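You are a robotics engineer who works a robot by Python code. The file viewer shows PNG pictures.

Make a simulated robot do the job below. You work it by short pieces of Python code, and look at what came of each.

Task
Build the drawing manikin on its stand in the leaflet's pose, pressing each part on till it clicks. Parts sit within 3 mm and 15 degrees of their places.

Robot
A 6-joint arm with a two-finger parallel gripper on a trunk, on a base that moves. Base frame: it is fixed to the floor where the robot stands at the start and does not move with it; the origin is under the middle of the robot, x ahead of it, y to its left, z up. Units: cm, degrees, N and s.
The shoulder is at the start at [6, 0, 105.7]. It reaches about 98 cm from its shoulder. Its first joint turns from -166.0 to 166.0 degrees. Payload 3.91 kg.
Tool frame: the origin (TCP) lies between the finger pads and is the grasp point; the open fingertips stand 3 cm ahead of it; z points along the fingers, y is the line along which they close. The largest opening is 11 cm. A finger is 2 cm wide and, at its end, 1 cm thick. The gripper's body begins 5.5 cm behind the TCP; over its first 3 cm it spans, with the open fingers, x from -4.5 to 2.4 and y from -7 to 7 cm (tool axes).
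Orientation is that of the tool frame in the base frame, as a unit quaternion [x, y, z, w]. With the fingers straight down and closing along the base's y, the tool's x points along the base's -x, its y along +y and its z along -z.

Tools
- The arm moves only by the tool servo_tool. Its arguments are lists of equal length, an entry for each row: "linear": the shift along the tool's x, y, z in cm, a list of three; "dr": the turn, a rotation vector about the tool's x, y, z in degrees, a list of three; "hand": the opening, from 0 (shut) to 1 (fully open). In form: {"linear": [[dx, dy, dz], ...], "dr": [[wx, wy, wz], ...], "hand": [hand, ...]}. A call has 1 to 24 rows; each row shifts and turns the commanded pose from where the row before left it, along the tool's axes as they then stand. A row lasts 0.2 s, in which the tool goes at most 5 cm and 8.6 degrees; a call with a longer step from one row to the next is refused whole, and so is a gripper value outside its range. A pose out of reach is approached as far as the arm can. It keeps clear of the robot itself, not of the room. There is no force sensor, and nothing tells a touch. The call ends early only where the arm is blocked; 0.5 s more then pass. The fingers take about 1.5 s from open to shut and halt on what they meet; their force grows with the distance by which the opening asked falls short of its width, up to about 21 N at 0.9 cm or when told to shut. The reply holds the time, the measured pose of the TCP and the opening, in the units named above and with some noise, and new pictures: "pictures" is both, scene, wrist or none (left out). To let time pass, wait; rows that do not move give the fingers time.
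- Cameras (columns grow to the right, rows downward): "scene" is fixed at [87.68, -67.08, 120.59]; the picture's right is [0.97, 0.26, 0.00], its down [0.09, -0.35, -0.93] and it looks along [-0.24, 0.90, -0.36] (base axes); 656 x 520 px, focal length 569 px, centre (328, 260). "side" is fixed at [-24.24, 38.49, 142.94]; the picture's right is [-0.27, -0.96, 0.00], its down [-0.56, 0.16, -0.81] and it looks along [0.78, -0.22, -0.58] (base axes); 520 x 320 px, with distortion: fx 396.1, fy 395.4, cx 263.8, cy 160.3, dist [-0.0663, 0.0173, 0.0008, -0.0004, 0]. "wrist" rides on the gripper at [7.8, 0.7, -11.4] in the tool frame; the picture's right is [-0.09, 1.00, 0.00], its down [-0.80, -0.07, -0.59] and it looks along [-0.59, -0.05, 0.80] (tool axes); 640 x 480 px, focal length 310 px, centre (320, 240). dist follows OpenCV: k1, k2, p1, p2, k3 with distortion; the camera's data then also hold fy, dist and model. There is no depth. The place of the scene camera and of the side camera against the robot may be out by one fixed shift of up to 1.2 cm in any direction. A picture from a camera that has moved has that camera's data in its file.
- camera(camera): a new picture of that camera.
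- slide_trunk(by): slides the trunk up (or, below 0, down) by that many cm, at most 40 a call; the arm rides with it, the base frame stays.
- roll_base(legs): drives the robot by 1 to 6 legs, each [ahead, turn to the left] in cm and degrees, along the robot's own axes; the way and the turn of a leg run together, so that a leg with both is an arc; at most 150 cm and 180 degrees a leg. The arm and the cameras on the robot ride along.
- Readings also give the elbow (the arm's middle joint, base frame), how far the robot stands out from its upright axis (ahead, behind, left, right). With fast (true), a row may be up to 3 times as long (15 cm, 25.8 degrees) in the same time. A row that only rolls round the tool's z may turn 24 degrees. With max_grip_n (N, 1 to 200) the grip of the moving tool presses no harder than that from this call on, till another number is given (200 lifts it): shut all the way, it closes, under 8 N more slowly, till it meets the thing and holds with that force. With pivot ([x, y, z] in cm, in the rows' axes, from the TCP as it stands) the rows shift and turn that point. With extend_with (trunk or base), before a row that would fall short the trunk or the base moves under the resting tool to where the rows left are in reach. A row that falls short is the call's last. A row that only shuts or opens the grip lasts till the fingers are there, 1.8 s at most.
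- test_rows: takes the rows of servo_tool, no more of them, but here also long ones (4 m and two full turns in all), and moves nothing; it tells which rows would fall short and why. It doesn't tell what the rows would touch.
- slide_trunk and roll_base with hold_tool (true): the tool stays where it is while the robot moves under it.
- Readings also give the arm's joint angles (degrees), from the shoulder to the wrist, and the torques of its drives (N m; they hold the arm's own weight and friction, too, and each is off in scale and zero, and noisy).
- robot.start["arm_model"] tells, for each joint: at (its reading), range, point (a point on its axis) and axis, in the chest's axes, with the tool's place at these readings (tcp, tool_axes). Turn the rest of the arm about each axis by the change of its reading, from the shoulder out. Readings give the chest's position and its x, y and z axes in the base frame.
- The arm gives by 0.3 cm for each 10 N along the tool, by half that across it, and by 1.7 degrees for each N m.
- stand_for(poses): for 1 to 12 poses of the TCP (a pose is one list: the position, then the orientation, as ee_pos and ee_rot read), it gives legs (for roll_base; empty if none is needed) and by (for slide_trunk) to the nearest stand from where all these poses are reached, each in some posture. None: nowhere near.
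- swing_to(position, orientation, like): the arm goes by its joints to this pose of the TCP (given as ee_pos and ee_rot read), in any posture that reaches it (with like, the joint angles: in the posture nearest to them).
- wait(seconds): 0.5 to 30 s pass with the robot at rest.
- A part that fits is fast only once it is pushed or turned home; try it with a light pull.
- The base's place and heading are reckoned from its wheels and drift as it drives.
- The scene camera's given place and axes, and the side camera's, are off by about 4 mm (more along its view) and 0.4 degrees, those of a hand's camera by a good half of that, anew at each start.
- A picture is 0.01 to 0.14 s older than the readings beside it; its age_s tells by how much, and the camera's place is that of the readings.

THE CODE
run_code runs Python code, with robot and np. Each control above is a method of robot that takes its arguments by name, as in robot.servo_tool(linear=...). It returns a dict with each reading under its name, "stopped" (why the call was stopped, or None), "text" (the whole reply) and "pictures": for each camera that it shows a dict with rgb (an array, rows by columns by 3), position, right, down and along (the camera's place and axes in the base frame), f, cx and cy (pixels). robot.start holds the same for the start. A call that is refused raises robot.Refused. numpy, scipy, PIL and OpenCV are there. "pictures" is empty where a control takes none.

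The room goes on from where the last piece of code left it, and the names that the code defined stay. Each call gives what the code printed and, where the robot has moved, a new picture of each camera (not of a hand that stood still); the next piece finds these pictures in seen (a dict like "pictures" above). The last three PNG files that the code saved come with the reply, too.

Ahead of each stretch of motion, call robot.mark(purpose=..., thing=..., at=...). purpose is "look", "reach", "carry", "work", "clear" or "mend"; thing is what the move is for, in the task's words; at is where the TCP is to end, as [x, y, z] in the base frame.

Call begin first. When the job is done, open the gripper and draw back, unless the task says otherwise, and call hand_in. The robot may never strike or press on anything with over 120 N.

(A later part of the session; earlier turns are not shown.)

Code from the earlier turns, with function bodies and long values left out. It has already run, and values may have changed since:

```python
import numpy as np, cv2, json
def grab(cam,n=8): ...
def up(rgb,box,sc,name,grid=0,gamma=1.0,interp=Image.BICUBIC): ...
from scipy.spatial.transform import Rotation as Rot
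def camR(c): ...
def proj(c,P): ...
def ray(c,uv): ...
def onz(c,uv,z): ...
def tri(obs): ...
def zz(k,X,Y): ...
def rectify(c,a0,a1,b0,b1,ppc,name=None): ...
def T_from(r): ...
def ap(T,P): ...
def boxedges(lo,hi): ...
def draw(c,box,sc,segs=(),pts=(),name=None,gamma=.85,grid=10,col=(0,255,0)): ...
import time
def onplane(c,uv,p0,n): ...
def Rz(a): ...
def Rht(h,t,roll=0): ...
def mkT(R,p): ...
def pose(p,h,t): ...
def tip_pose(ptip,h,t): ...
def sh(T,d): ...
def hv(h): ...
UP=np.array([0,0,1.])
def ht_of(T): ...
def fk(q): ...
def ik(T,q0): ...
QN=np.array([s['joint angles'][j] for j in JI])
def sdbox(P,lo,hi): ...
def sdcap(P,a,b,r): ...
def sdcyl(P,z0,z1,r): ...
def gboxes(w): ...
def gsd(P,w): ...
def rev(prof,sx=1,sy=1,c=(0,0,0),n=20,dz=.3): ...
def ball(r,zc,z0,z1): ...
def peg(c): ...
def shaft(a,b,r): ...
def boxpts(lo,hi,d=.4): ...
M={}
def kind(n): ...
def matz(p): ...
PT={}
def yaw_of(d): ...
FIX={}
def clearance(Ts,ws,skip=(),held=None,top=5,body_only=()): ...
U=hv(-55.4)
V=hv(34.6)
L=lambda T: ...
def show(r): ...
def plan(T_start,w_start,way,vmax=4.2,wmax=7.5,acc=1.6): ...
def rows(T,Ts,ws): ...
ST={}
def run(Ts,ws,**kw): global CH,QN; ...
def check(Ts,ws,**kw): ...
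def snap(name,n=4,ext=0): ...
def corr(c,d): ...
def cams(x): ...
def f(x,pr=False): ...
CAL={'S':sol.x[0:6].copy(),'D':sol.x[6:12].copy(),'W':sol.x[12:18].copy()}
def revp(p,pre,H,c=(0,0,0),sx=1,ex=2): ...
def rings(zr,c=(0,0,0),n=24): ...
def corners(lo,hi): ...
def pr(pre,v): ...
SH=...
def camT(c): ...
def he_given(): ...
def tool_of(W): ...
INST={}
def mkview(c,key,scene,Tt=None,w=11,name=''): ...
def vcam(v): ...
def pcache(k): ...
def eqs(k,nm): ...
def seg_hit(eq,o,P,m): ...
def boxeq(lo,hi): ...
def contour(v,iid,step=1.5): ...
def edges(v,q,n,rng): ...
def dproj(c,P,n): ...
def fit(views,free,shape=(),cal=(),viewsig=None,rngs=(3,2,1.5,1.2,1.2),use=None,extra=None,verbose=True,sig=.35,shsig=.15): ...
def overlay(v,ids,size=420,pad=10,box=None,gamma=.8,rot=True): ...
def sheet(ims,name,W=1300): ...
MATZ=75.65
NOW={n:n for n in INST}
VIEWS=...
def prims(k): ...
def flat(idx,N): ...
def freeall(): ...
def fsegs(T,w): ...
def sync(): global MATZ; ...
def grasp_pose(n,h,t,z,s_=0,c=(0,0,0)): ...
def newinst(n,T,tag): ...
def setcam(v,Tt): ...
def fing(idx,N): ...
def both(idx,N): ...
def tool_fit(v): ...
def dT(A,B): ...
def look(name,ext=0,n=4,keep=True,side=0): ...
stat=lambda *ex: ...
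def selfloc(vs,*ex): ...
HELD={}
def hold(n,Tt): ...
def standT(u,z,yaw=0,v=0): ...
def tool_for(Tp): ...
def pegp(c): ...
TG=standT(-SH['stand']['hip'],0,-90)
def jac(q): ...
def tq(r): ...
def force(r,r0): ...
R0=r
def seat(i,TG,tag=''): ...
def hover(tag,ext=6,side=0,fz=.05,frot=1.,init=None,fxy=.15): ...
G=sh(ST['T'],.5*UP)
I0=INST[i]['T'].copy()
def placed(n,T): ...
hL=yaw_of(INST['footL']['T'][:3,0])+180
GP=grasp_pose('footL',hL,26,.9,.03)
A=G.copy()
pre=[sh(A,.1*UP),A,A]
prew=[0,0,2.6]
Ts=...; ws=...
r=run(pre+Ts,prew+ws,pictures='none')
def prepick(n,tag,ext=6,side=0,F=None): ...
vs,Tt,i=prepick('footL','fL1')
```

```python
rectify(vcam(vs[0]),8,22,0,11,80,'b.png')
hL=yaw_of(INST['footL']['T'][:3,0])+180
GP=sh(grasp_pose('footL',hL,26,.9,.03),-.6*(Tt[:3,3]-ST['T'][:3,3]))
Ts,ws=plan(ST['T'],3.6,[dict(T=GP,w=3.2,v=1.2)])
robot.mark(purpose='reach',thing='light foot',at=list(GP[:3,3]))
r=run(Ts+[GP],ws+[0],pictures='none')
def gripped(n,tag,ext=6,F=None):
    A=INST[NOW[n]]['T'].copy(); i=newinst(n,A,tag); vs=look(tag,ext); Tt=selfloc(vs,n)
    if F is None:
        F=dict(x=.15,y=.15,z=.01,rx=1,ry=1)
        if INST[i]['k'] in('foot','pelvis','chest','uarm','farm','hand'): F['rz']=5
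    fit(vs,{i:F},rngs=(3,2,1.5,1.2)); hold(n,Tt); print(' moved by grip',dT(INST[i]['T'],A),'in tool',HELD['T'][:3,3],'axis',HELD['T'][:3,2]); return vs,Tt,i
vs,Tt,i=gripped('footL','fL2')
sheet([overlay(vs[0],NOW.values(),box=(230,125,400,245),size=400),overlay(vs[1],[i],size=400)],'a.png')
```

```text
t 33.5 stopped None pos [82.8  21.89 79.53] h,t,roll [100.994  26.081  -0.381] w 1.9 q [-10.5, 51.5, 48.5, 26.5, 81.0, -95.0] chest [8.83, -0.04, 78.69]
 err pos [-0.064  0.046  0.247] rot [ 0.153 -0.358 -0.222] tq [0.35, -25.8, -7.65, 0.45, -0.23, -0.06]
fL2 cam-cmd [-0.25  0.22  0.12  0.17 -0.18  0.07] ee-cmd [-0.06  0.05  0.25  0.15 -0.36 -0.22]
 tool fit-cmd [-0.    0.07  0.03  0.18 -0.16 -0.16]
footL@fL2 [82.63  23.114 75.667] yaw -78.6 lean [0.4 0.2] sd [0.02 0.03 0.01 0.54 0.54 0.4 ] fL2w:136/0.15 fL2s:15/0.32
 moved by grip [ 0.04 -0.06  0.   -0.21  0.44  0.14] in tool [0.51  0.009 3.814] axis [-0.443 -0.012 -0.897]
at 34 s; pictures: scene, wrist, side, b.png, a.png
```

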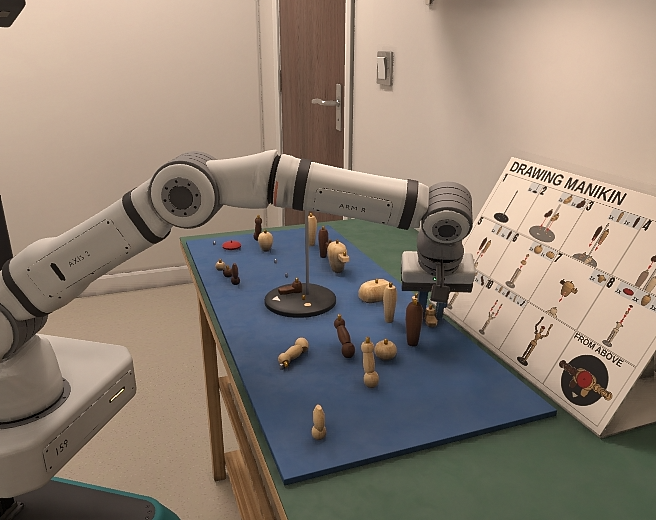

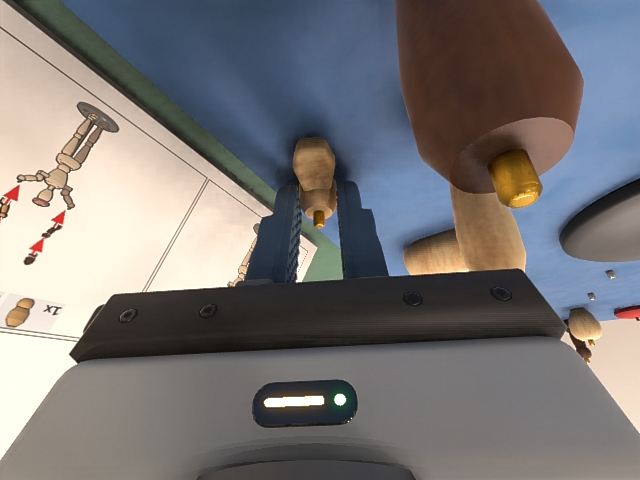

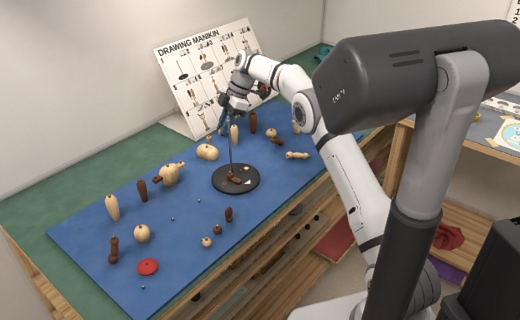

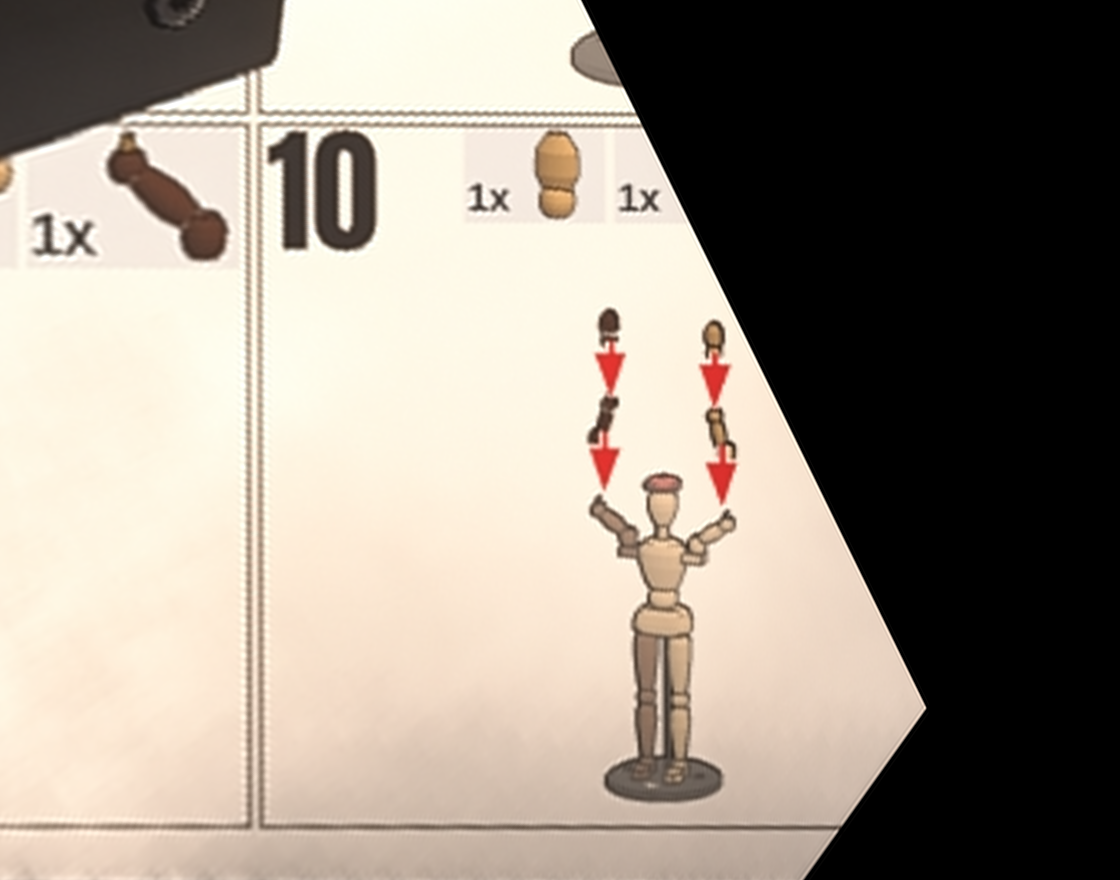

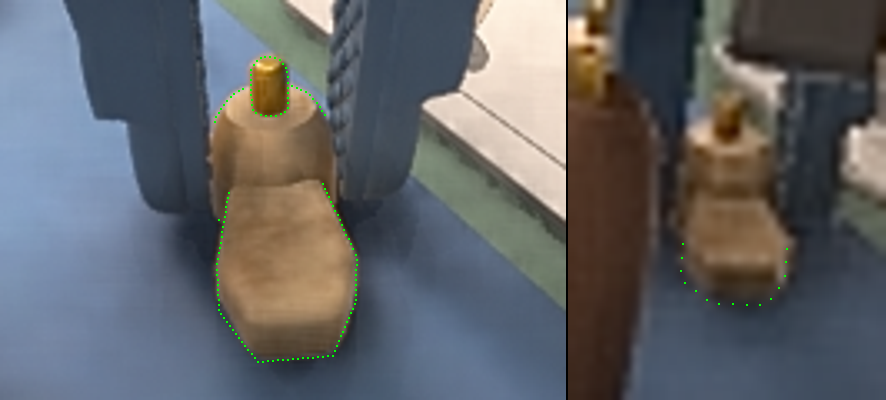

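```python
_check0=check
def check(Ts,ws,**kw):
    _check0(Ts,ws,**kw)
    P=np.concatenate([ap(T,M[kind(n)])[::5] for n,T in PT.items() if n!=HELD.get('n')]+[FIX['rod'],FIX['leaflet']]); q=QN.copy(); dm=(99,)
    for k,T in enumerate(Ts):
        q,e=ik(T,q); p=fk(q)[1]
        for nm,a,b in(('upper',p[1],p[2]),('fore1',p[2],p[3]),('fore2',p[3],p[4])):
            d=sdcap(P,a,b,6.5).min()
            if d<dm[0]: dm=(round(float(d),1),nm,k)
    print(' arm clear',dm)
TG=standT(SH['stand']['hip'],0,-90); G=tool_for(TG); print(G[:3,3],ht_of(G))
Ts,ws=plan(ST['T'],0,[dict(T=sh(ST['T'],[0,0,11]),r=5),dict(T=pose([70,14,91],70,26),r=7),dict(T=sh(G,6.5*UP-2.5*V+1*U),r=4),dict(T=sh(G,1.6*UP),v=2)])
check(Ts,[1.92]*len(Ts),held=('footL',HELD['T']))
print(clearance([G],[2.6],held=('footL',HELD['T'],'base')))
robot.mark(purpose='carry',thing='light foot',at=list(G[:3,3]))
r=run(Ts,ws,pictures='none'); R0=r
vs,Tt,i=hover('fL3',fz=.02,fxy=.05); seat(i,TG); print('via grip',dT(Tt@HELD['T'],TG))
sheet([overlay(vs[0],NOW.values(),box=(230,115,450,245),size=420),overlay(vs[1],NOW.values(),box=(265,265,325,315),size=420)],'a.png')
```

```text
[59.061 21.406 80.708] [34.431 26.27  -0.66 ]
16 rows; ik err 0.00 qend [-24.   5. 119.   8.  30. -16.] max dq [ 3. 10. 16.  5.  9. 12.] J6 range 30.0 92.0
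 clear(35): rod 0.12 tip+@34; mat 1.40 tip+@0; footD 1.44 tip+@34; base 1.60 held@34; shinL 2.97 rail@0
 arm clear (6.4, 'fore2', 15)
rod 0.12 tip+@0; base 0.49 tip+@0; footD 0.72 tip+@0; mat 1.88 tip+@0; handD 9.56 rail@0
t 37.2 stopped None pos [58.96 21.49 82.45] h,t,roll [34.21  26.354 -0.866] w 1.9 q [-24.3, 4.9, 118.8, 7.3, 30.4, -15.6] chest [8.82, -0.04, 78.69]
 err pos [-0.101  0.084  0.142] rot [-0.123 -0.185 -0.22 ] tq [0.33, -11.4, -7.88, 0.21, -0.76, -0.09]
fL3 cam-cmd [ 0.08  0.16  0.14 -0.01 -0.13 -0.11] ee-cmd [-0.1   0.08  0.14 -0.12 -0.18 -0.22]
 tool fit-cmd [-0.13  0.17  0.03 -0.   -0.15 -0.08]
footL@fL3 [59.962 22.231 78.696] yaw -145.4 lean [0.2 0.2] sd [0.03 0.02 0.01 0.51 0.48 0.39] fL3w:136/0.16 fL3s:24/0.39
 slip in hand [-0.02 -0.01  0.   -0.18  0.38 -0.09]
 footL@fL3 in its seat frame [ 0.02 -0.2   1.63] [ 0.  -0.3 -0.2]
via grip [-0.12  0.16  1.63 -0.   -0.15 -0.08]
at 37 s; pictures: scene, wrist, side, a.png
```

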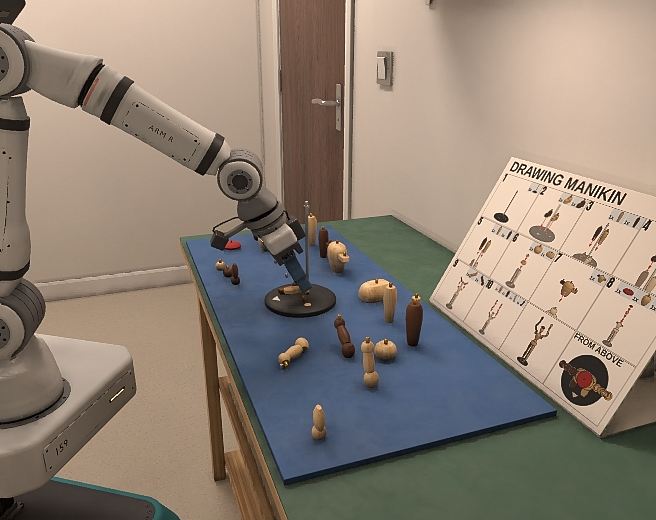

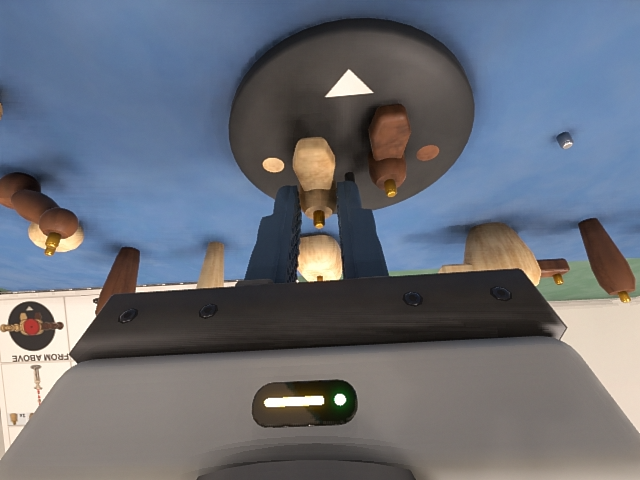

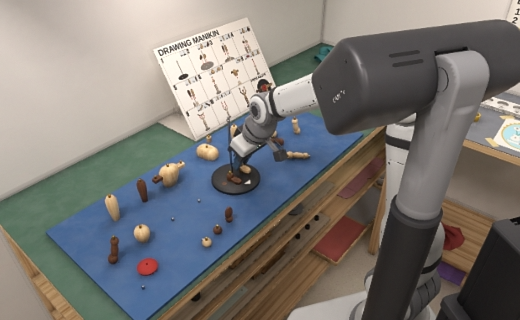

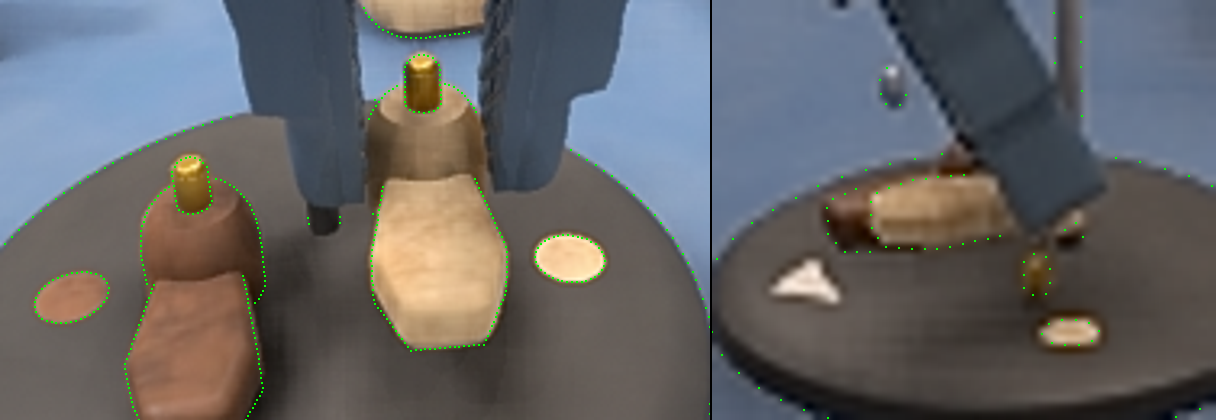

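```python
def insert(thing,TG,Tp,press=.6,pull=.3,gain=.9,rot=False):
    """Tp: the held part's measured pose. Lowers it on the peg; presses and pulls only if it went on."""
    global G
    d=TG[:3,3]-Tp[:3,3]; d[:2]*=gain; G=sh(ST['T'],d)
    if rot is not False:
        Rc=Rot.from_rotvec(Rot.from_matrix(TG[:3,:3]@Tp[:3,:3].T).as_rotvec()*np.array(rot)).as_matrix(); G=mkT(Rc@G[:3,:3],TG[:3,3]+Rc@(G[:3,3]-TG[:3,3]))
    robot.mark(purpose='work',thing=thing,at=[float(x) for x in G[:3,3]])
    Ts,ws=plan(ST['T'],0,[dict(T=sh(G,1.05*UP),v=.7,r=.15),dict(T=sh(G,.1*UP),v=.3)])
    r=run(Ts,ws,pictures='none'); F=force(r,R0); e=r['ee_pos'][2]-ST['T'][2,3]; print('on peg: F',F,'dz %.2f'%e)
    if F[2]<-7 or e>.45: print('NOT ON'); return False
    return presspull(press,pull)
def presspull(press=.6,pull=.3):
    global G
    zs=list(np.linspace(.1,-press,4)[1:])+[-press]
    r=run([sh(G,z*UP) for z in zs],[0]*len(zs),pictures='none'); F=force(r,R0); e=r['ee_pos'][2]-ST['T'][2,3]; print('pressed: F',F,'dz %.2f'%e)
    slip=max(0,press-.5); G=sh(G,-slip*UP)
    r=run([sh(G,z*UP) for z in(-.15,pull-.15,pull)],[0]*3,pictures='none'); F=force(r,R0); e=r['ee_pos'][2]-ST['T'][2,3]; print('pulled: F',F,'dz %.2f'%e)
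    return True
insert('light foot',TG,Tt@HELD['T'])
vs,Tt,i=hover('fL4',fz=.3,frot=2,fxy=.03,init=TG); seat(i,TG)
sheet([overlay(vs[0],NOW.values(),box=(230,115,450,245),size=420),overlay(vs[1],NOW.values(),box=(265,265,325,315),size=420)],'a.png')
```

```text
t 38.5 stopped None pos [59.14 21.2  80.9 ] h,t,roll [34.227 26.493 -0.792] w 1.9 q [-24.0, 6.0, 120.1, 8.2, 28.0, -16.8] chest [8.81, -0.04, 78.7]
 err pos [-0.026 -0.058  0.125] rot [ 0.016 -0.258 -0.202] tq [0.75, -10.93, -6.26, 0.17, -0.52, -0.09]
on peg: F [-1.7 -1.7 -2. ] dz 0.12
t 39.5 stopped None pos [59.09 21.25 80.39] h,t,roll [34.407 26.681 -0.645] w 1.9 q [-23.9, 6.4, 120.6, 9.1, 27.0, -17.8] chest [8.78, -0.04, 78.69]
 err pos [-0.076 -0.008  0.315] rot [ 0.245 -0.33  -0.019] tq [1.58, -8.22, -3.83, -0.41, -0.1, -0.03]
pressed: F [-1.1 -3.9 -7.6] dz 0.31
t 40.5 stopped None pos [59.16 21.3  80.79] h,t,roll [34.342 26.378 -0.785] w 1.9 q [-24.0, 6.1, 120.0, 8.1, 28.1, -16.7] chest [8.82, -0.04, 78.7]
 err pos [-0.006  0.042 -0.085] rot [-0.042 -0.158 -0.088] tq [0.48, -12.45, -7.26, 0.21, -0.81, -0.09]
pulled: F [-2.2 -1.4  0.8] dz -0.09
fL4 cam-cmd [-0.06  0.09  0.06 -0.07 -0.11 -0.05] ee-cmd [-0.01  0.04 -0.09 -0.04 -0.16 -0.09]
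 tool fit-cmd [-0.14  0.14 -0.06 -0.05 -0.14 -0.05]
footL@fL4 [60.083 22.067 77.489] yaw -145.6 lean [-0.2 -0.2] sd [0.03 0.02 0.02 0.52 0.52 0.4 ] fL4w:136/0.18 fL4s:20/0.61
 slip in hand [ 0.01 -0.    0.32  0.24 -0.08 -0.33]
 footL@fL4 in its seat frame [ 0.02 -0.    0.43] [-0.   0.3 -0.4]
at 41 s; pictures: scene, wrist, side, a.png
```

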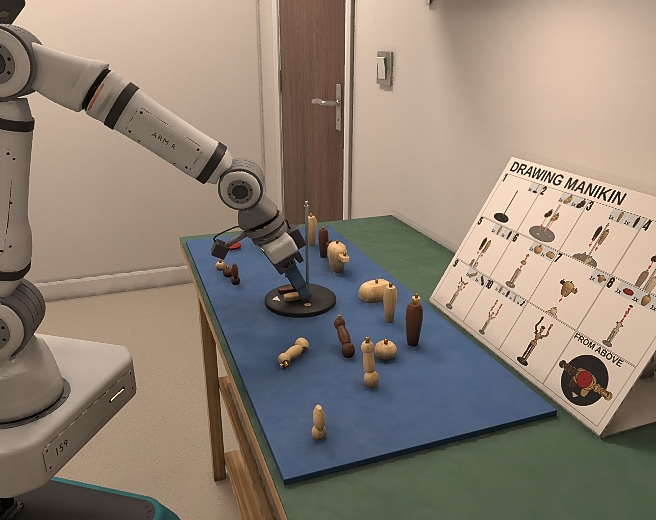

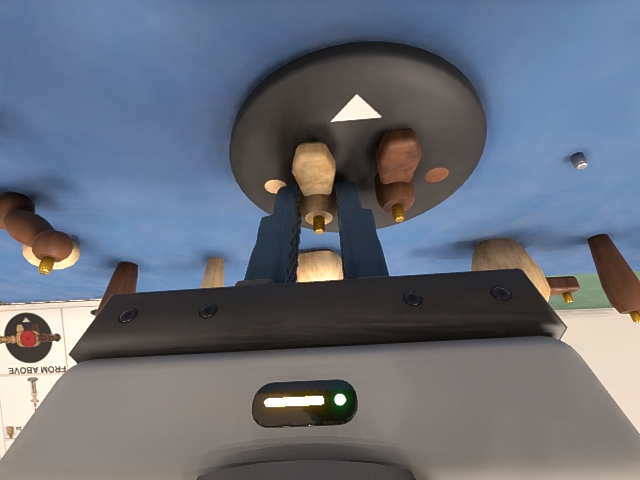

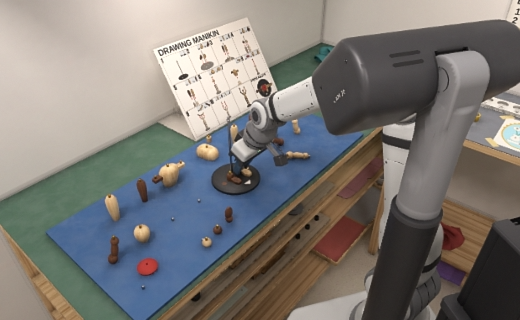

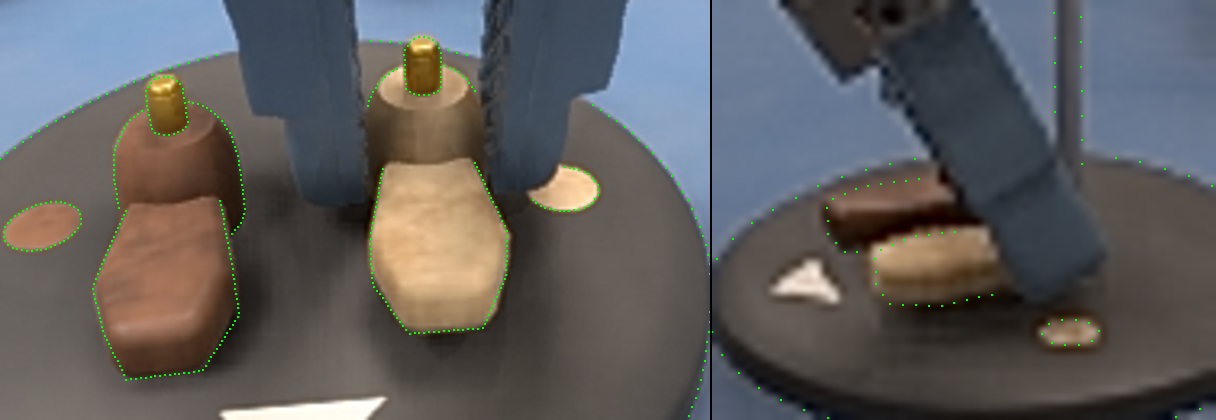

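```python
def corner_pose(p,h,t):
    R=Rht(h,t); return mkT(R,np.asarray(p,float)-R@np.array([1,0,3.]))
bias=Tt[:3,3]-ST['T'][:3,3]; bias[2]=0
top=ap(TG,[0,0,SH['foot']['H']+.18]); h=34.6
GP=sh(corner_pose(top+.25*UP-.3*hv(h),h,29),-bias)
A=sh(ST['T'],-.2*UP); B=sh(GP,-.7*hv(h)+.1*UP)
Ts=[A,A,mkT(A[:3,:3],A[:3,3]*.6+B[:3,3]*.4),B,B,sh(GP,-.3*hv(h)+.05*UP),GP,GP]; ws=[0,2.4,2.4,2.4,1.1,1.1,1.1,0]
PT['footL']=sh(TG,.18*UP)
for T,w in zip(Ts,[1.9]+ws[1:-1]+[.56]): print(clearance([sh(T,bias)],[w],top=3))
robot.mark(purpose='mend',thing='light foot',at=list(GP[:3,3]))
r=run(Ts,ws,pictures='none'); print('F',force(r,R0))
INST[NOW['footL']]['T']=sh(TG,.18*UP)
vs,Tt,i=gripped('footL','fL5',F=dict(x=.03,y=.03,z=.2,rx=3,ry=3,rz=5)); seat(i,TG)
print('corner over top',ap(np.linalg.inv(INST[i]['T']),ap(Tt,[1,0,3]))-[0,0,SH['foot']['H']])
sheet([overlay(vs[0],NOW.values(),box=(250,115,420,235),size=450),overlay(vs[1],NOW.values(),box=(270,265,325,315),size=450)],'a.png')
```

```text
footL -0.05 tip-@0; rod 0.16 tip+@0; base 0.46 tip+@0
rod 0.16 tip+@0; footL 0.20 tip-@0; base 0.46 tip+@0
rod 0.28 tip+@0; footL 0.29 tip+@0; footD 0.92 tip+@0
rod 0.38 tip+@0; footL 0.88 tip+@0; footD 1.42 tip+@0
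footL 0.35 tip-@0; rod 0.52 tip+@0; footD 1.96 tip+@0
rod 0.24 tip+@0; footL 0.28 tip-@0; footD 1.84 tip+@0
rod 0.17 tip+@0; footL 0.27 tip+@0; footD 1.76 tip+@0
footL 0.00 tip+@0; rod 0.44 tip+@0; footD 2.01 tip+@0
t 43.7 stopped None pos [59.57 21.41 82.49] h,t,roll [34.62  29.233 -0.012] w 0.49 q [-23.4, 4.8, 119.7, 11.8, 27.2, -20.4] chest [8.82, -0.03, 78.69]
 err pos [ 0.06  -0.021  0.095] rot [ 0.122 -0.199  0.02 ] tq [1.88, -11.74, -7.27, -0.06, -0.84, -0.13]
F [-0.2 -3.5 -0.2]
fL5 cam-cmd [ 0.02  0.19  0.03  0.07 -0.29  0.13] ee-cmd [ 0.06 -0.02  0.1   0.12 -0.2   0.02]
 tool fit-cmd [-0.04  0.16 -0.05  0.03 -0.29  0.15]
footL@fL5 [60.092 22.045 77.239] yaw -141.0 lean [-1.1 -1.7] sd [0.02 0.02 0.02 0.67 0.66 0.3 ] fL5w:140/0.23 fL5s:36/0.27
 moved by grip [-0.   -0.03 -0.    1.67 -1.18  4.29] in tool [1.824 0.031 4.832] axis [-0.46  -0.016 -0.888]
 footL@fL5 in its seat frame [0.02 0.02 0.18] [-0.7  1.9  4.3]
corner over top [ 0.11  -0.009  0.212]
at 44 s; pictures: scene, wrist, side, a.png
```

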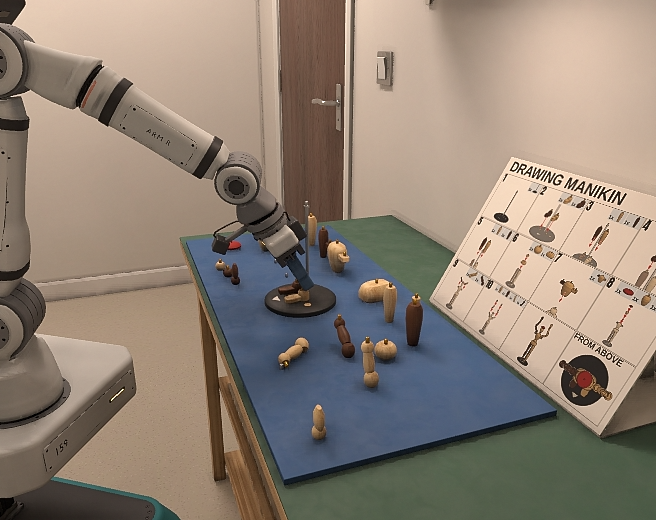

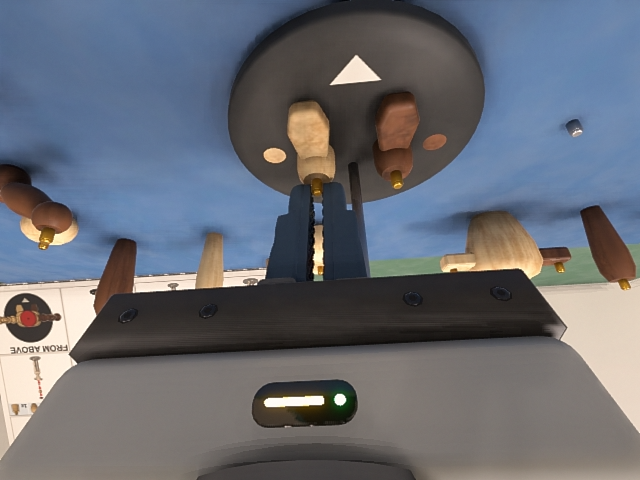

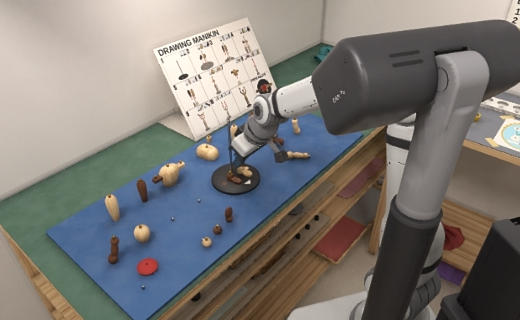

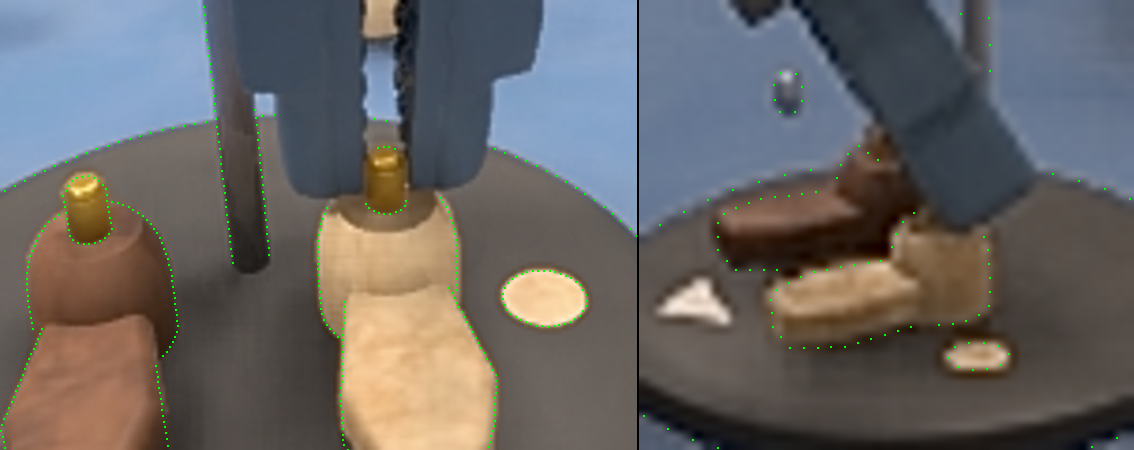

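```python
def about(T,p,yaw): return mkT(Rz(yaw)@T[:3,:3],p+Rz(yaw)@(T[:3,3]-p))
G=sh(about(ST['T'],TG[:3,3]-bias,-3.5),-.25*UP); R0=r
robot.mark(purpose='work',thing='light foot',at=list(G[:3,3]))
zs=[.2,-.05,-.3,-.55,-.75,-.75]
r=run([sh(G,z*UP) for z in zs],[0]*len(zs),pictures='none'); print('F',force(r,R0))
vs,Tt,i=hover('fL6',fz=.3,frot=3,fxy=.03,init=TG); seat(i,TG)
print('corner over top',ap(np.linalg.inv(INST[i]['T']),ap(Tt,[1,0,3]))-[0,0,SH['foot']['H']])
e=Tt[2,3]-ST['T'][2,3]; G=sh(ST['T'],(e+.03)*UP)
r=run([sh(G,z*UP) for z in(-.3,0,.2,.3)],[0]*4,pictures='none'); print('F',force(r,R0))
vs,Tt,i=hover('fL7',fz=.3,frot=3,fxy=.03,init=INST[i]['T']); seat(i,TG)
print('corner over top',ap(np.linalg.inv(INST[i]['T']),ap(Tt,[1,0,3]))-[0,0,SH['foot']['H']])
sheet([overlay(vs[0],NOW.values(),box=(250,115,420,235),size=400),overlay(vs[1],NOW.values(),box=(270,265,325,315),size=400)],'a.png')
```

```text
t 45.0 stopped None pos [59.53 21.45 82.19] h,t,roll [30.999 30.083  0.077] w 0.47 q [-24.3, 4.8, 120.5, 8.0, 25.1, -12.9] chest [8.89, -0.09, 78.74]
 err pos [ 0.049 -0.026  0.795] rot [ 0.624 -0.888 -0.102] tq [1.67, -5.01, -0.87, -0.18, 1.15, -0.07]
F [ -2.3  -0.6 -13. ]
fL6 cam-cmd [ 0.09  0.17  0.8   0.65 -0.82 -0.13] ee-cmd [ 0.05 -0.03  0.8   0.62 -0.89 -0.1 ]
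 tool fit-cmd [-0.06  0.2   0.72  0.61 -0.86 -0.15]
footL@fL6 [60.065 22.079 77.071] yaw -140.6 lean [1.1 0. ] sd [0.02 0.02 0.02 0.68 0.67 0.38] fL6w:122/0.31 fL6s:34/0.28
 slip in hand [-0.06 -0.06  0.05 -2.28  2.82  4.16]
 footL@fL6 in its seat frame [ 0.02 -0.02  0.01] [-0.6 -0.9  4.6]
corner over top [ 0.154 -0.028  0.154]
t 46.0 stopped None pos [59.55 21.46 82.2 ] h,t,roll [30.938 29.221  0.086] w 0.48 q [-24.3, 4.8, 120.1, 7.5, 26.3, -12.4] chest [8.88, 0.06, 78.67]
 err pos [ 0.069 -0.016 -0.248] rot [ 0.187 -0.145 -0.163] tq [1.54, -15.06, -8.97, -0.2, -0.72, -0.05]
F [-3.3 -1.2  7. ]
fL7 cam-cmd [ 0.09  0.1  -0.2   0.23 -0.09 -0.21] ee-cmd [ 0.07 -0.02 -0.25  0.19 -0.14 -0.16]
 tool fit-cmd [-0.03  0.21 -0.31  0.22 -0.11 -0.16]
footL@fL7 [60.044 22.072 77.097] yaw -140.2 lean [ 0.7 -0.6] sd [0.02 0.02 0.02 0.69 0.71 0.38] fL7w:119/0.34 fL7s:35/0.29
 slip in hand [-0.04 -0.04  0.07 -1.21  1.65  4.59]
 footL@fL7 in its seat frame [ 0.04 -0.03  0.04] [-0.9 -0.2  5.1]
corner over top [ 0.123 -0.032  0.137]
at 46 s; pictures: scene, wrist, side, a.png
```

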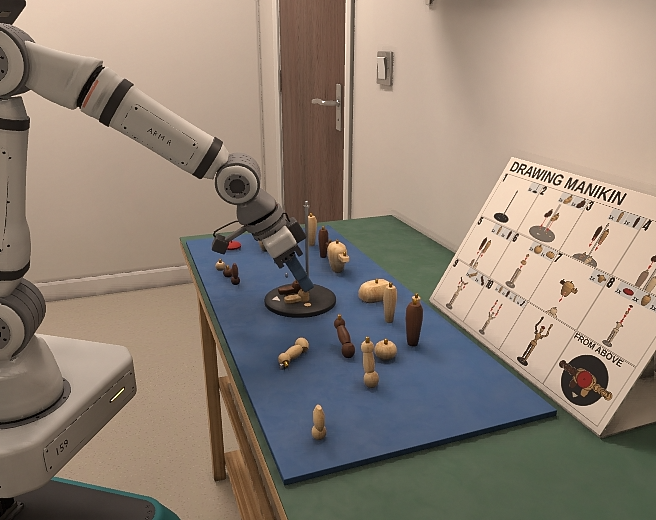

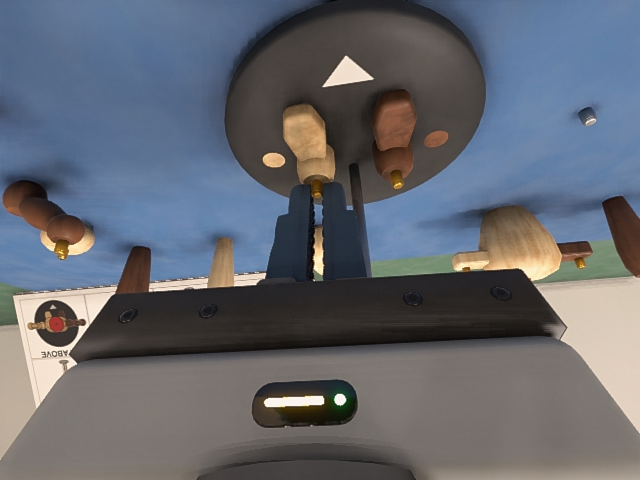

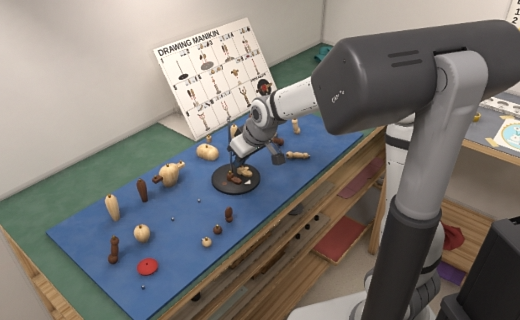

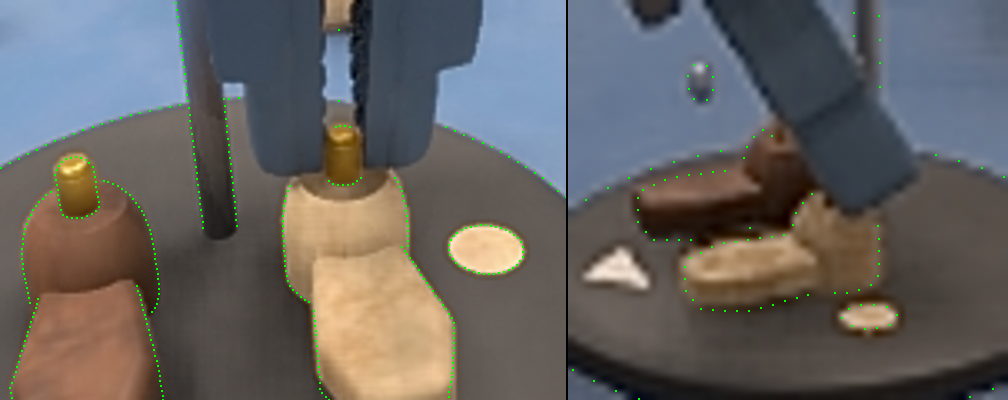

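```python
placed('footL',TG@mkT(Rz(4.7),[0,0,0]))
def toppt(n,T=None):
    k=kind(n); T=INST[NOW[n]]['T'] if T is None else T; p=SH[k]
    return ap(T,[p['dx'],0,p['Ht']] if k in('uarm','farm') else [0,0,p['H']])
def pegpose(n,h,t,T=None,a=.3,gap=.2):
    if t==0: return tip_pose(toppt(n,T)+gap*UP,h,0)
    return corner_pose(toppt(n,T)+gap*UP-a*hv(h),h,t)
def leave(way,wopen,wnow,thing,nxt,at,dry=False,**kw):
    A=G.copy(); pre=[sh(A,.1*UP),A,A]
    Ts,ws=plan(A,wopen,way); check(pre+Ts,[wnow,wnow,wopen]+ws,**kw)
    if dry: return
    robot.mark(purpose='clear',thing=thing,at=[float(x) for x in Ts[min(2,len(Ts)-1)][:3,3]])
    run(pre[1:],[0,wopen],pictures='none') if False else None
    robot.mark(purpose='reach',thing=nxt,at=[float(x) for x in at[:3,3]])
    return run(pre+Ts,[0,0,wopen]+ws,pictures='none')
hS=88
GP=pegpose('shinL',hS,23)
TGs=mkT(np.eye(3),toppt('footL')); Gs=pegpose('shinL',hS,23,T=TGs); print('at the stand:',clearance([Gs,sh(Gs,1.6*UP)],[1.3,.5]),ik(Gs,QN)[0].round(0))
TGs=mkT(np.eye(3),toppt('footD')); Gs=pegpose('shinD',-19,23,T=TGs); print('at the stand:',clearance([Gs,sh(Gs,1.6*UP)],[1.3,.5]),ik(Gs,QN)[0].round(0))
way=[dict(T=sh(G,2.2*UP-1.2*V+.5*U),w=1.0,r=1.2,v=1.2),dict(T=pose([62,15,89],45,26),w=1.8,r=4),dict(T=pose([73,16,90],80,23),w=1.8,r=4),dict(T=sh(GP,1.8*UP),w=1.8,v=2.5)]
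leave(way,1.0,.5,'light foot','light shin',GP,dry=True)
```

```text
at the stand: rod 0.64 tip+@1; footL 5.86 tip-@0; footD 6.72 tip+@0; base 8.41 tip-@0; mat 9.80 tip+@0 [-17.  11. 101.  24.  63. -81.]
at the stand: rod 0.65 tip-@1; footD 5.86 tip-@0; footL 6.72 tip-@0; base 8.41 tip+@0; mat 9.80 tip+@0 [-39.   8. 104. -23.  58.  69.]
16 rows; ik err 0.00 qend [-11.  33.  69.  23.  74. -83.] max dq [ 4.  5.  7.  5.  7. 12.] J6 range 26.0 74.0
 clear(26): footL -0.22 tip+@1; rod 0.50 tip+@2; shinL 1.45 tip+@25; footD 1.89 tip+@2; base 1.98 tip-@1
 arm clear (6.5, 'fore2', 1)
at 46 s; pictures: none, as the robot has not moved
```

```python
def leave(way,wopen,wnow,thing,nxt,at,dry=False,**kw):
    A=G.copy(); pre=[sh(A,.1*UP),A,A]
    Ts,ws=plan(A,wopen,way); check(pre+Ts,[wnow,wnow,wopen]+ws,**kw)
    if dry: return
    robot.mark(purpose='clear',thing=thing,at=[float(x) for x in A[:3,3]])
    r=robot.servo_tool(**rows(ST['T'],pre[1:],[0,wopen]),pictures='none'); ST['T']=A; ST['r']=r
    robot.mark(purpose='reach',thing=nxt,at=[float(x) for x in at[:3,3]])
    return run(Ts,ws,pictures='none')
r=leave(way,1.0,.5,'light foot','light shin',GP)
vs,Tt,i=prepick('shinL','sL1',side=4)
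sheet([overlay(vs[0],NOW.values(),box=(200,40,640,260),size=400),overlay(vs[1],NOW.values(),box=(270,270,325,315),size=400)],'a.png',W=1400)
```

```text
16 rows; ik err 0.00 qend [-11.  33.  69.  23.  74. -83.] max dq [ 4.  5.  7.  5.  7. 12.] J6 range 26.0 74.0
 clear(26): footL -0.22 tip+@1; rod 0.50 tip+@2; shinL 1.45 tip+@25; footD 1.89 tip+@2; base 1.98 tip-@1
 arm clear (6.5, 'fore2', 1)
t 50.2 stopped None pos [75.91 19.61 87.4 ] h,t,roll [88.157 23.003 -0.121] w 1.76 q [-10.8, 32.8, 69.2, 23.3, 73.7, -83.0] chest [8.86, 0.03, 78.68]
 err pos [-0.036 -0.146  0.173] rot [-0.001 -0.121  0.157] tq [0.41, -22.42, -7.81, 0.56, -0.39, 0.0]
sL1 cam-cmd [-0.14  0.15  0.11  0.06 -0.23  0.25] ee-cmd [-0.04 -0.15  0.17 -0.   -0.12  0.16]
 tool fit-cmd [ 0.05  0.01 -0.04  0.07 -0.16  0.16]
shinL [75.965 20.277 75.661] yaw 0.0 lean [0. 0.] sd [0.   0.01] sL1w:165/0.14 sL1s:64/0.11 sL1d:25/0.19
 moved [-0.   -0.03  0.    0.    0.    0.  ]
at 50 s; pictures: scene, wrist, side, a.png
```

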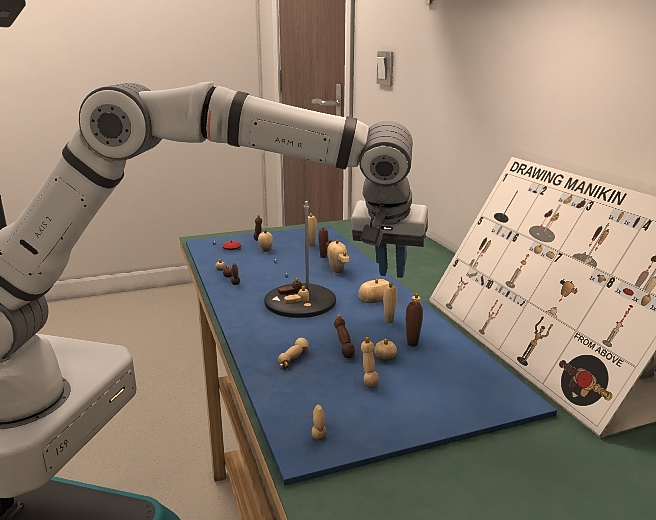

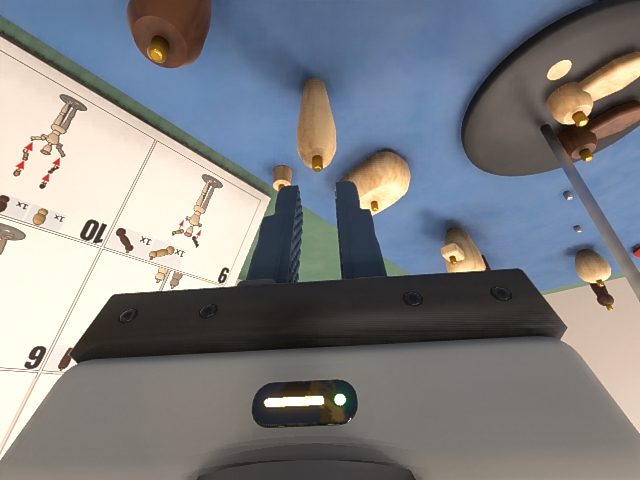

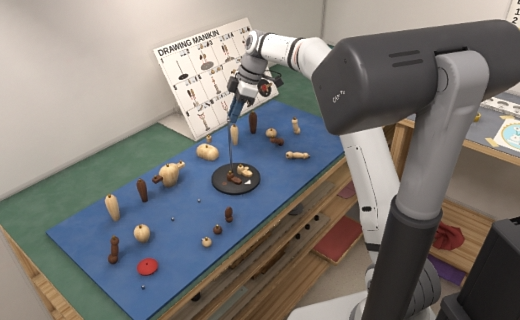

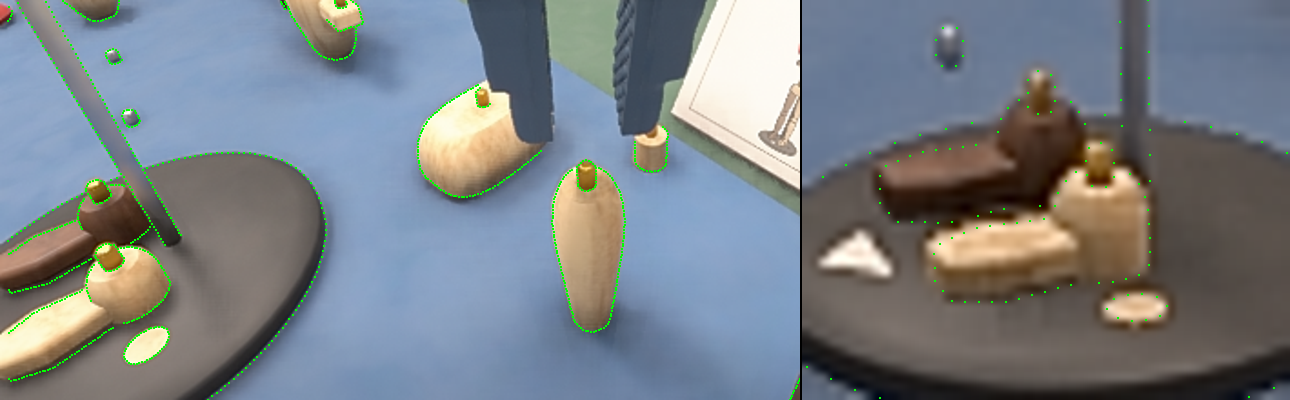

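```python
KEEP=['S0','D0','W1','W2','W3','fDw','fDs','fD2w','fD2s','fD4w','fD4s','fL1w','fL1s','fL3w','fL3s','sL1w','sL1s','sL1d']
def refit(F2={},shape=None,rngs=(1.5,1.2,1.2)):
    F=freeall(); F.update(F2); VV=[v for v in VIEWS if v['name'] in KEEP]
    for v in VV:
        for n in ('footD','footL'): pass
    idx,sd=fit(VV,F,shape=[k for k in SH if k!='head'] if shape is None else shape,cal='SDW',viewsig=(.07,.12),extra=both,verbose=0,rngs=rngs)
    print(CAL)
    for v in VV:
        if v['key']=='W': print(v['name'],dT(tool_fit(v),v['cmd']),end='; ')
    print(); sync()
six=dict(x=.2,y=.2,z=.2,rx=3,ry=3,rz=5)
t=time.time(); refit({NOW['footL']:six,NOW['footD']:six}); print(time.time()-t)
seat(NOW['footL'],standT(SH['stand']['hip'],0,-90)); seat(NOW['footD'],standT(-SH['stand']['hip'],0,-90))
for k in('peg','foot','shin','thigh','knee','stand','neck','pelvis'): print(k,{a:round(float(b),2) for a,b in SH[k].items()})
print(INST['stand']['T'][:3,3],MATZ)
```

```text
{'S': array([-0.018,  0.415, -0.188, -0.386, -0.312,  0.035]), 'D': array([-0.102, -0.853,  0.275,  0.542,  0.156, -0.111]), 'W': array([ 0.001, -0.17 , -0.067, -0.064, -0.152,  0.04 ])}
W1 [ 0.03  0.03 -0.    0.05 -0.02 -0.04]; W2 [-0.04 -0.07 -0.04 -0.16  0.18 -0.12]; W3 [ 0.03 -0.    0.08  0.01 -0.05 -0.21]; fDw [ 0.02 -0.06 -0.01 -0.04  0.05  0.01]; fD2w [-0.    0.09  0.03  0.1   0.    0.17]; fD4w [-0.05 -0.01 -0.05 -0.13  0.08  0.22]; fL1w [-0.08  0.07 -0.    0.16  0.23  0.08]; fL3w [-0.09  0.11  0.05 -0.01 -0.12 -0.09]; sL1w [ 0.02 -0.05  0.02  0.02 -0.22  0.14]; 
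45.4982967376709
 footL@on in its seat frame [-0.02  0.06  0.02] [0.8 0.5 2.8]
 footD@on in its seat frame [ 0.01 -0.   -0.  ] [-0.2 -0.4  3.5]
peg {'r': 0.29, 'h': 0.77, 'c': 0.19, 'rt': 0.21}
foot {'H': 1.81, 'r0': 0.98, 'r1': 0.93, 'r2': 0.98, 'r3': 0.99, 'r4': 0.93, 'r5': 0.82, 'r6': 0.7, 'L': 3.42, 'wt': 0.5, 'wm': 0.96, 'xm': 2.46, 'wb': 0.63, 'ht': 0.9, 'hb': 0.86}
shin {'H': 6.41, 'r0': 0.68, 'r1': 0.75, 'r2': 0.73, 'r3': 1.04, 'r4': 1.15, 'r5': 1.04, 'r6': 0.79}
thigh {'H': 7.02, 'r0': 0.76, 'r1': 0.92, 'r2': 1.04, 'r3': 1.23, 'r4': 1.35, 'r5': 1.2, 'r6': 0.88}
knee {'H': 1.61, 'r0': 0.62, 'r1': 0.78, 'r2': 0.93, 'r3': 1.04, 'r4': 0.96, 'r5': 0.82, 'r6': 0.67}
stand {'R': 6.57, 't': 1.27, 'hip': 2.0, 'back': 1.4, 'rr': 0.29, 'Hr': 17.2, 'dot': 4.3, 'rd': 0.61, 'R2': 5.77, 't2': 0.54}
neck {'H': 1.64, 'r': 0.76}
pelvis {'H': 3.02, 'sx': 1.57, 'ex': 3.2, 'r0': 1.86, 'r1': 2.07, 'r2': 2.14, 'r3': 2.1, 'r4': 1.95, 'r5': 1.71, 'r6': 1.41}
[58.949 23.641 77.112] 75.7076872176149
at 50 s; pictures: none, as the robot has not moved
```

```python
SH['shin']['r2']=.88
for n,sg,y in(('footL',1,3.5),('footD',-1,3.3)): INST[NOW[n]]['T']=standT(sg*2.0,0,-90+y)
sync()
def pick(n,thing,GP,tag,w=1.4,F=None,g=.7):
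    b=tool_fit(vs[0])[:3,3]-ST['T'][:3,3]; GP=sh(GP,-g*b)
    Ts,ws=plan(ST['T'],ST['w'],[dict(T=GP,w=w,v=.8)])
    robot.mark(purpose='reach',thing=thing,at=[float(x) for x in GP[:3,3]])
    r0=ST['r']; r=run(Ts+[GP],ws+[0],pictures='none'); print('F',force(r,r0))
    out=gripped(n,tag,F=F); I=INST[out[2]]['T']
    print(' corner over top',(ap(out[1],[1,0,3])-toppt(n)).round(2),'tip',(ap(out[1],[0,0,3])-toppt(n)).round(2)); return out
vs,Tt,i=pick('shinL','light shin',pegpose('shinL',hS,23),'sL2')
sheet([overlay(vs[0],[i],size=450,pad=20),overlay(vs[1],[i],size=450)],'a.png')
```

```text
t 51.7 stopped None pos [75.8  19.77 85.61] h,t,roll [88.076 23.019 -0.105] w 0.42 q [-10.8, 33.2, 71.3, 23.7, 71.6, -84.0] chest [8.85, 0.03, 78.68]
 err pos [-0.113  0.07   0.154] rot [ 0.016 -0.105  0.076] tq [0.41, -21.18, -8.19, 0.41, -0.37, -0.03]
F [ 1.8  0.3 -0.6]
sL2 cam-cmd [-0.2   0.07  0.22  0.03  0.01  0.1 ] ee-cmd [-0.11  0.07  0.15  0.02 -0.11  0.08]
 tool fit-cmd [ 0.03  0.    0.05  0.06 -0.13  0.11]
shinL@sL2 [75.972 20.215 75.709] yaw 0.0 lean [-0.1  0. ] sd [0.01 0.01 0.01 0.2  0.12] sL2w:136/0.16 sL2s:50/0.11
 moved by grip [ 0.03 -0.    0.   -0.02 -0.09 -0.  ] in tool [3.366 0.005 9.213] axis [-0.392 -0.001 -0.92 ]
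 corner over top [-0.01 -0.26  0.23] tip [0.02 0.66 0.63]
at 52 s; pictures: scene, wrist, side, a.png
```

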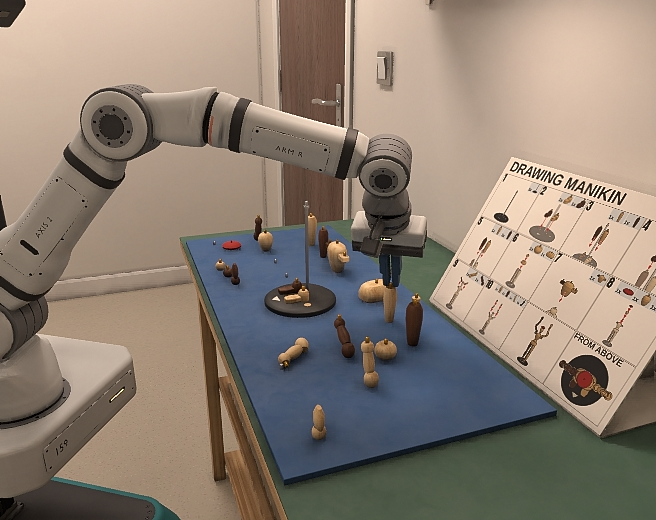

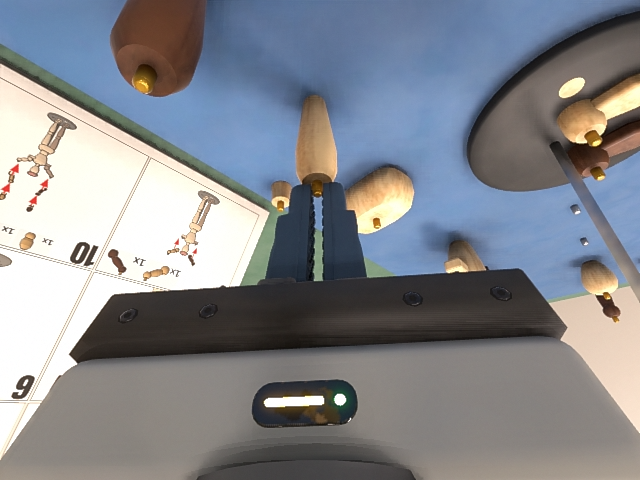

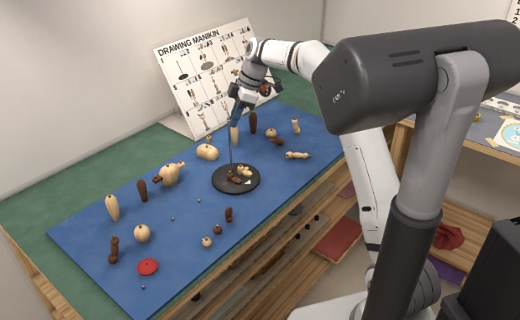

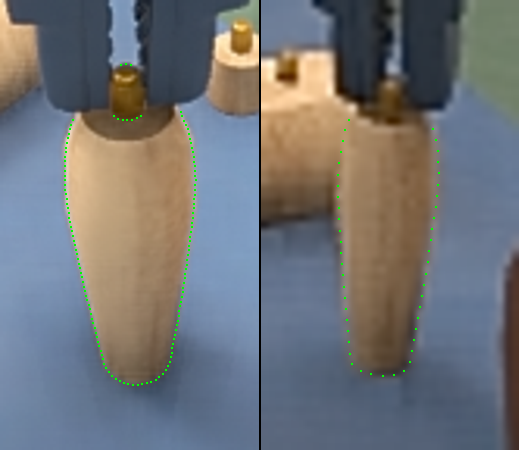

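```python
Ts,ws=plan(ST['T'],0,[dict(T=sh(ST['T'],2.5*UP),v=1)])
robot.mark(purpose='carry',thing='light shin',at=[float(x) for x in Ts[-1][:3,3]])
r=run(Ts,ws,pictures='none')
vs,Tt,i=hover('sL3',fz=.1,frot=2,side=4)
sheet([overlay(vs[0],[i],size=450,pad=30),overlay(vs[1],[i],size=450,pad=18)],'a.png')
```

```text
t 52.9 stopped None pos [75.87 19.65 87.99] h,t,roll [88.06  23.1   -0.183] w 0.46 q [-10.8, 32.6, 68.6, 23.2, 74.6, -82.7] chest [8.85, 0.03, 78.68]
 err pos [-0.043 -0.05   0.034] rot [ 0.094 -0.186  0.06 ] tq [0.36, -22.02, -7.9, 0.55, -0.36, -0.08]
sL3 cam-cmd [-0.13  0.05 -0.    0.06 -0.    0.24] ee-cmd [-0.04 -0.05  0.03  0.09 -0.19  0.06]
 tool fit-cmd [-0.   -0.02 -0.06  0.04 -0.18  0.08]
shinL@sL3 [75.922 20.181 78.112] yaw -0.0 lean [ 0.1 -0.1] sd [0.01 0.02 0.03 0.23 0.12] sL3w:136/0.15 sL3s:51/0.13 sL3d:18/0.09
 slip in hand [-0.03 -0.01  0.02  0.12  0.28 -0.  ]
at 53 s; pictures: scene, wrist, side, a.png
```

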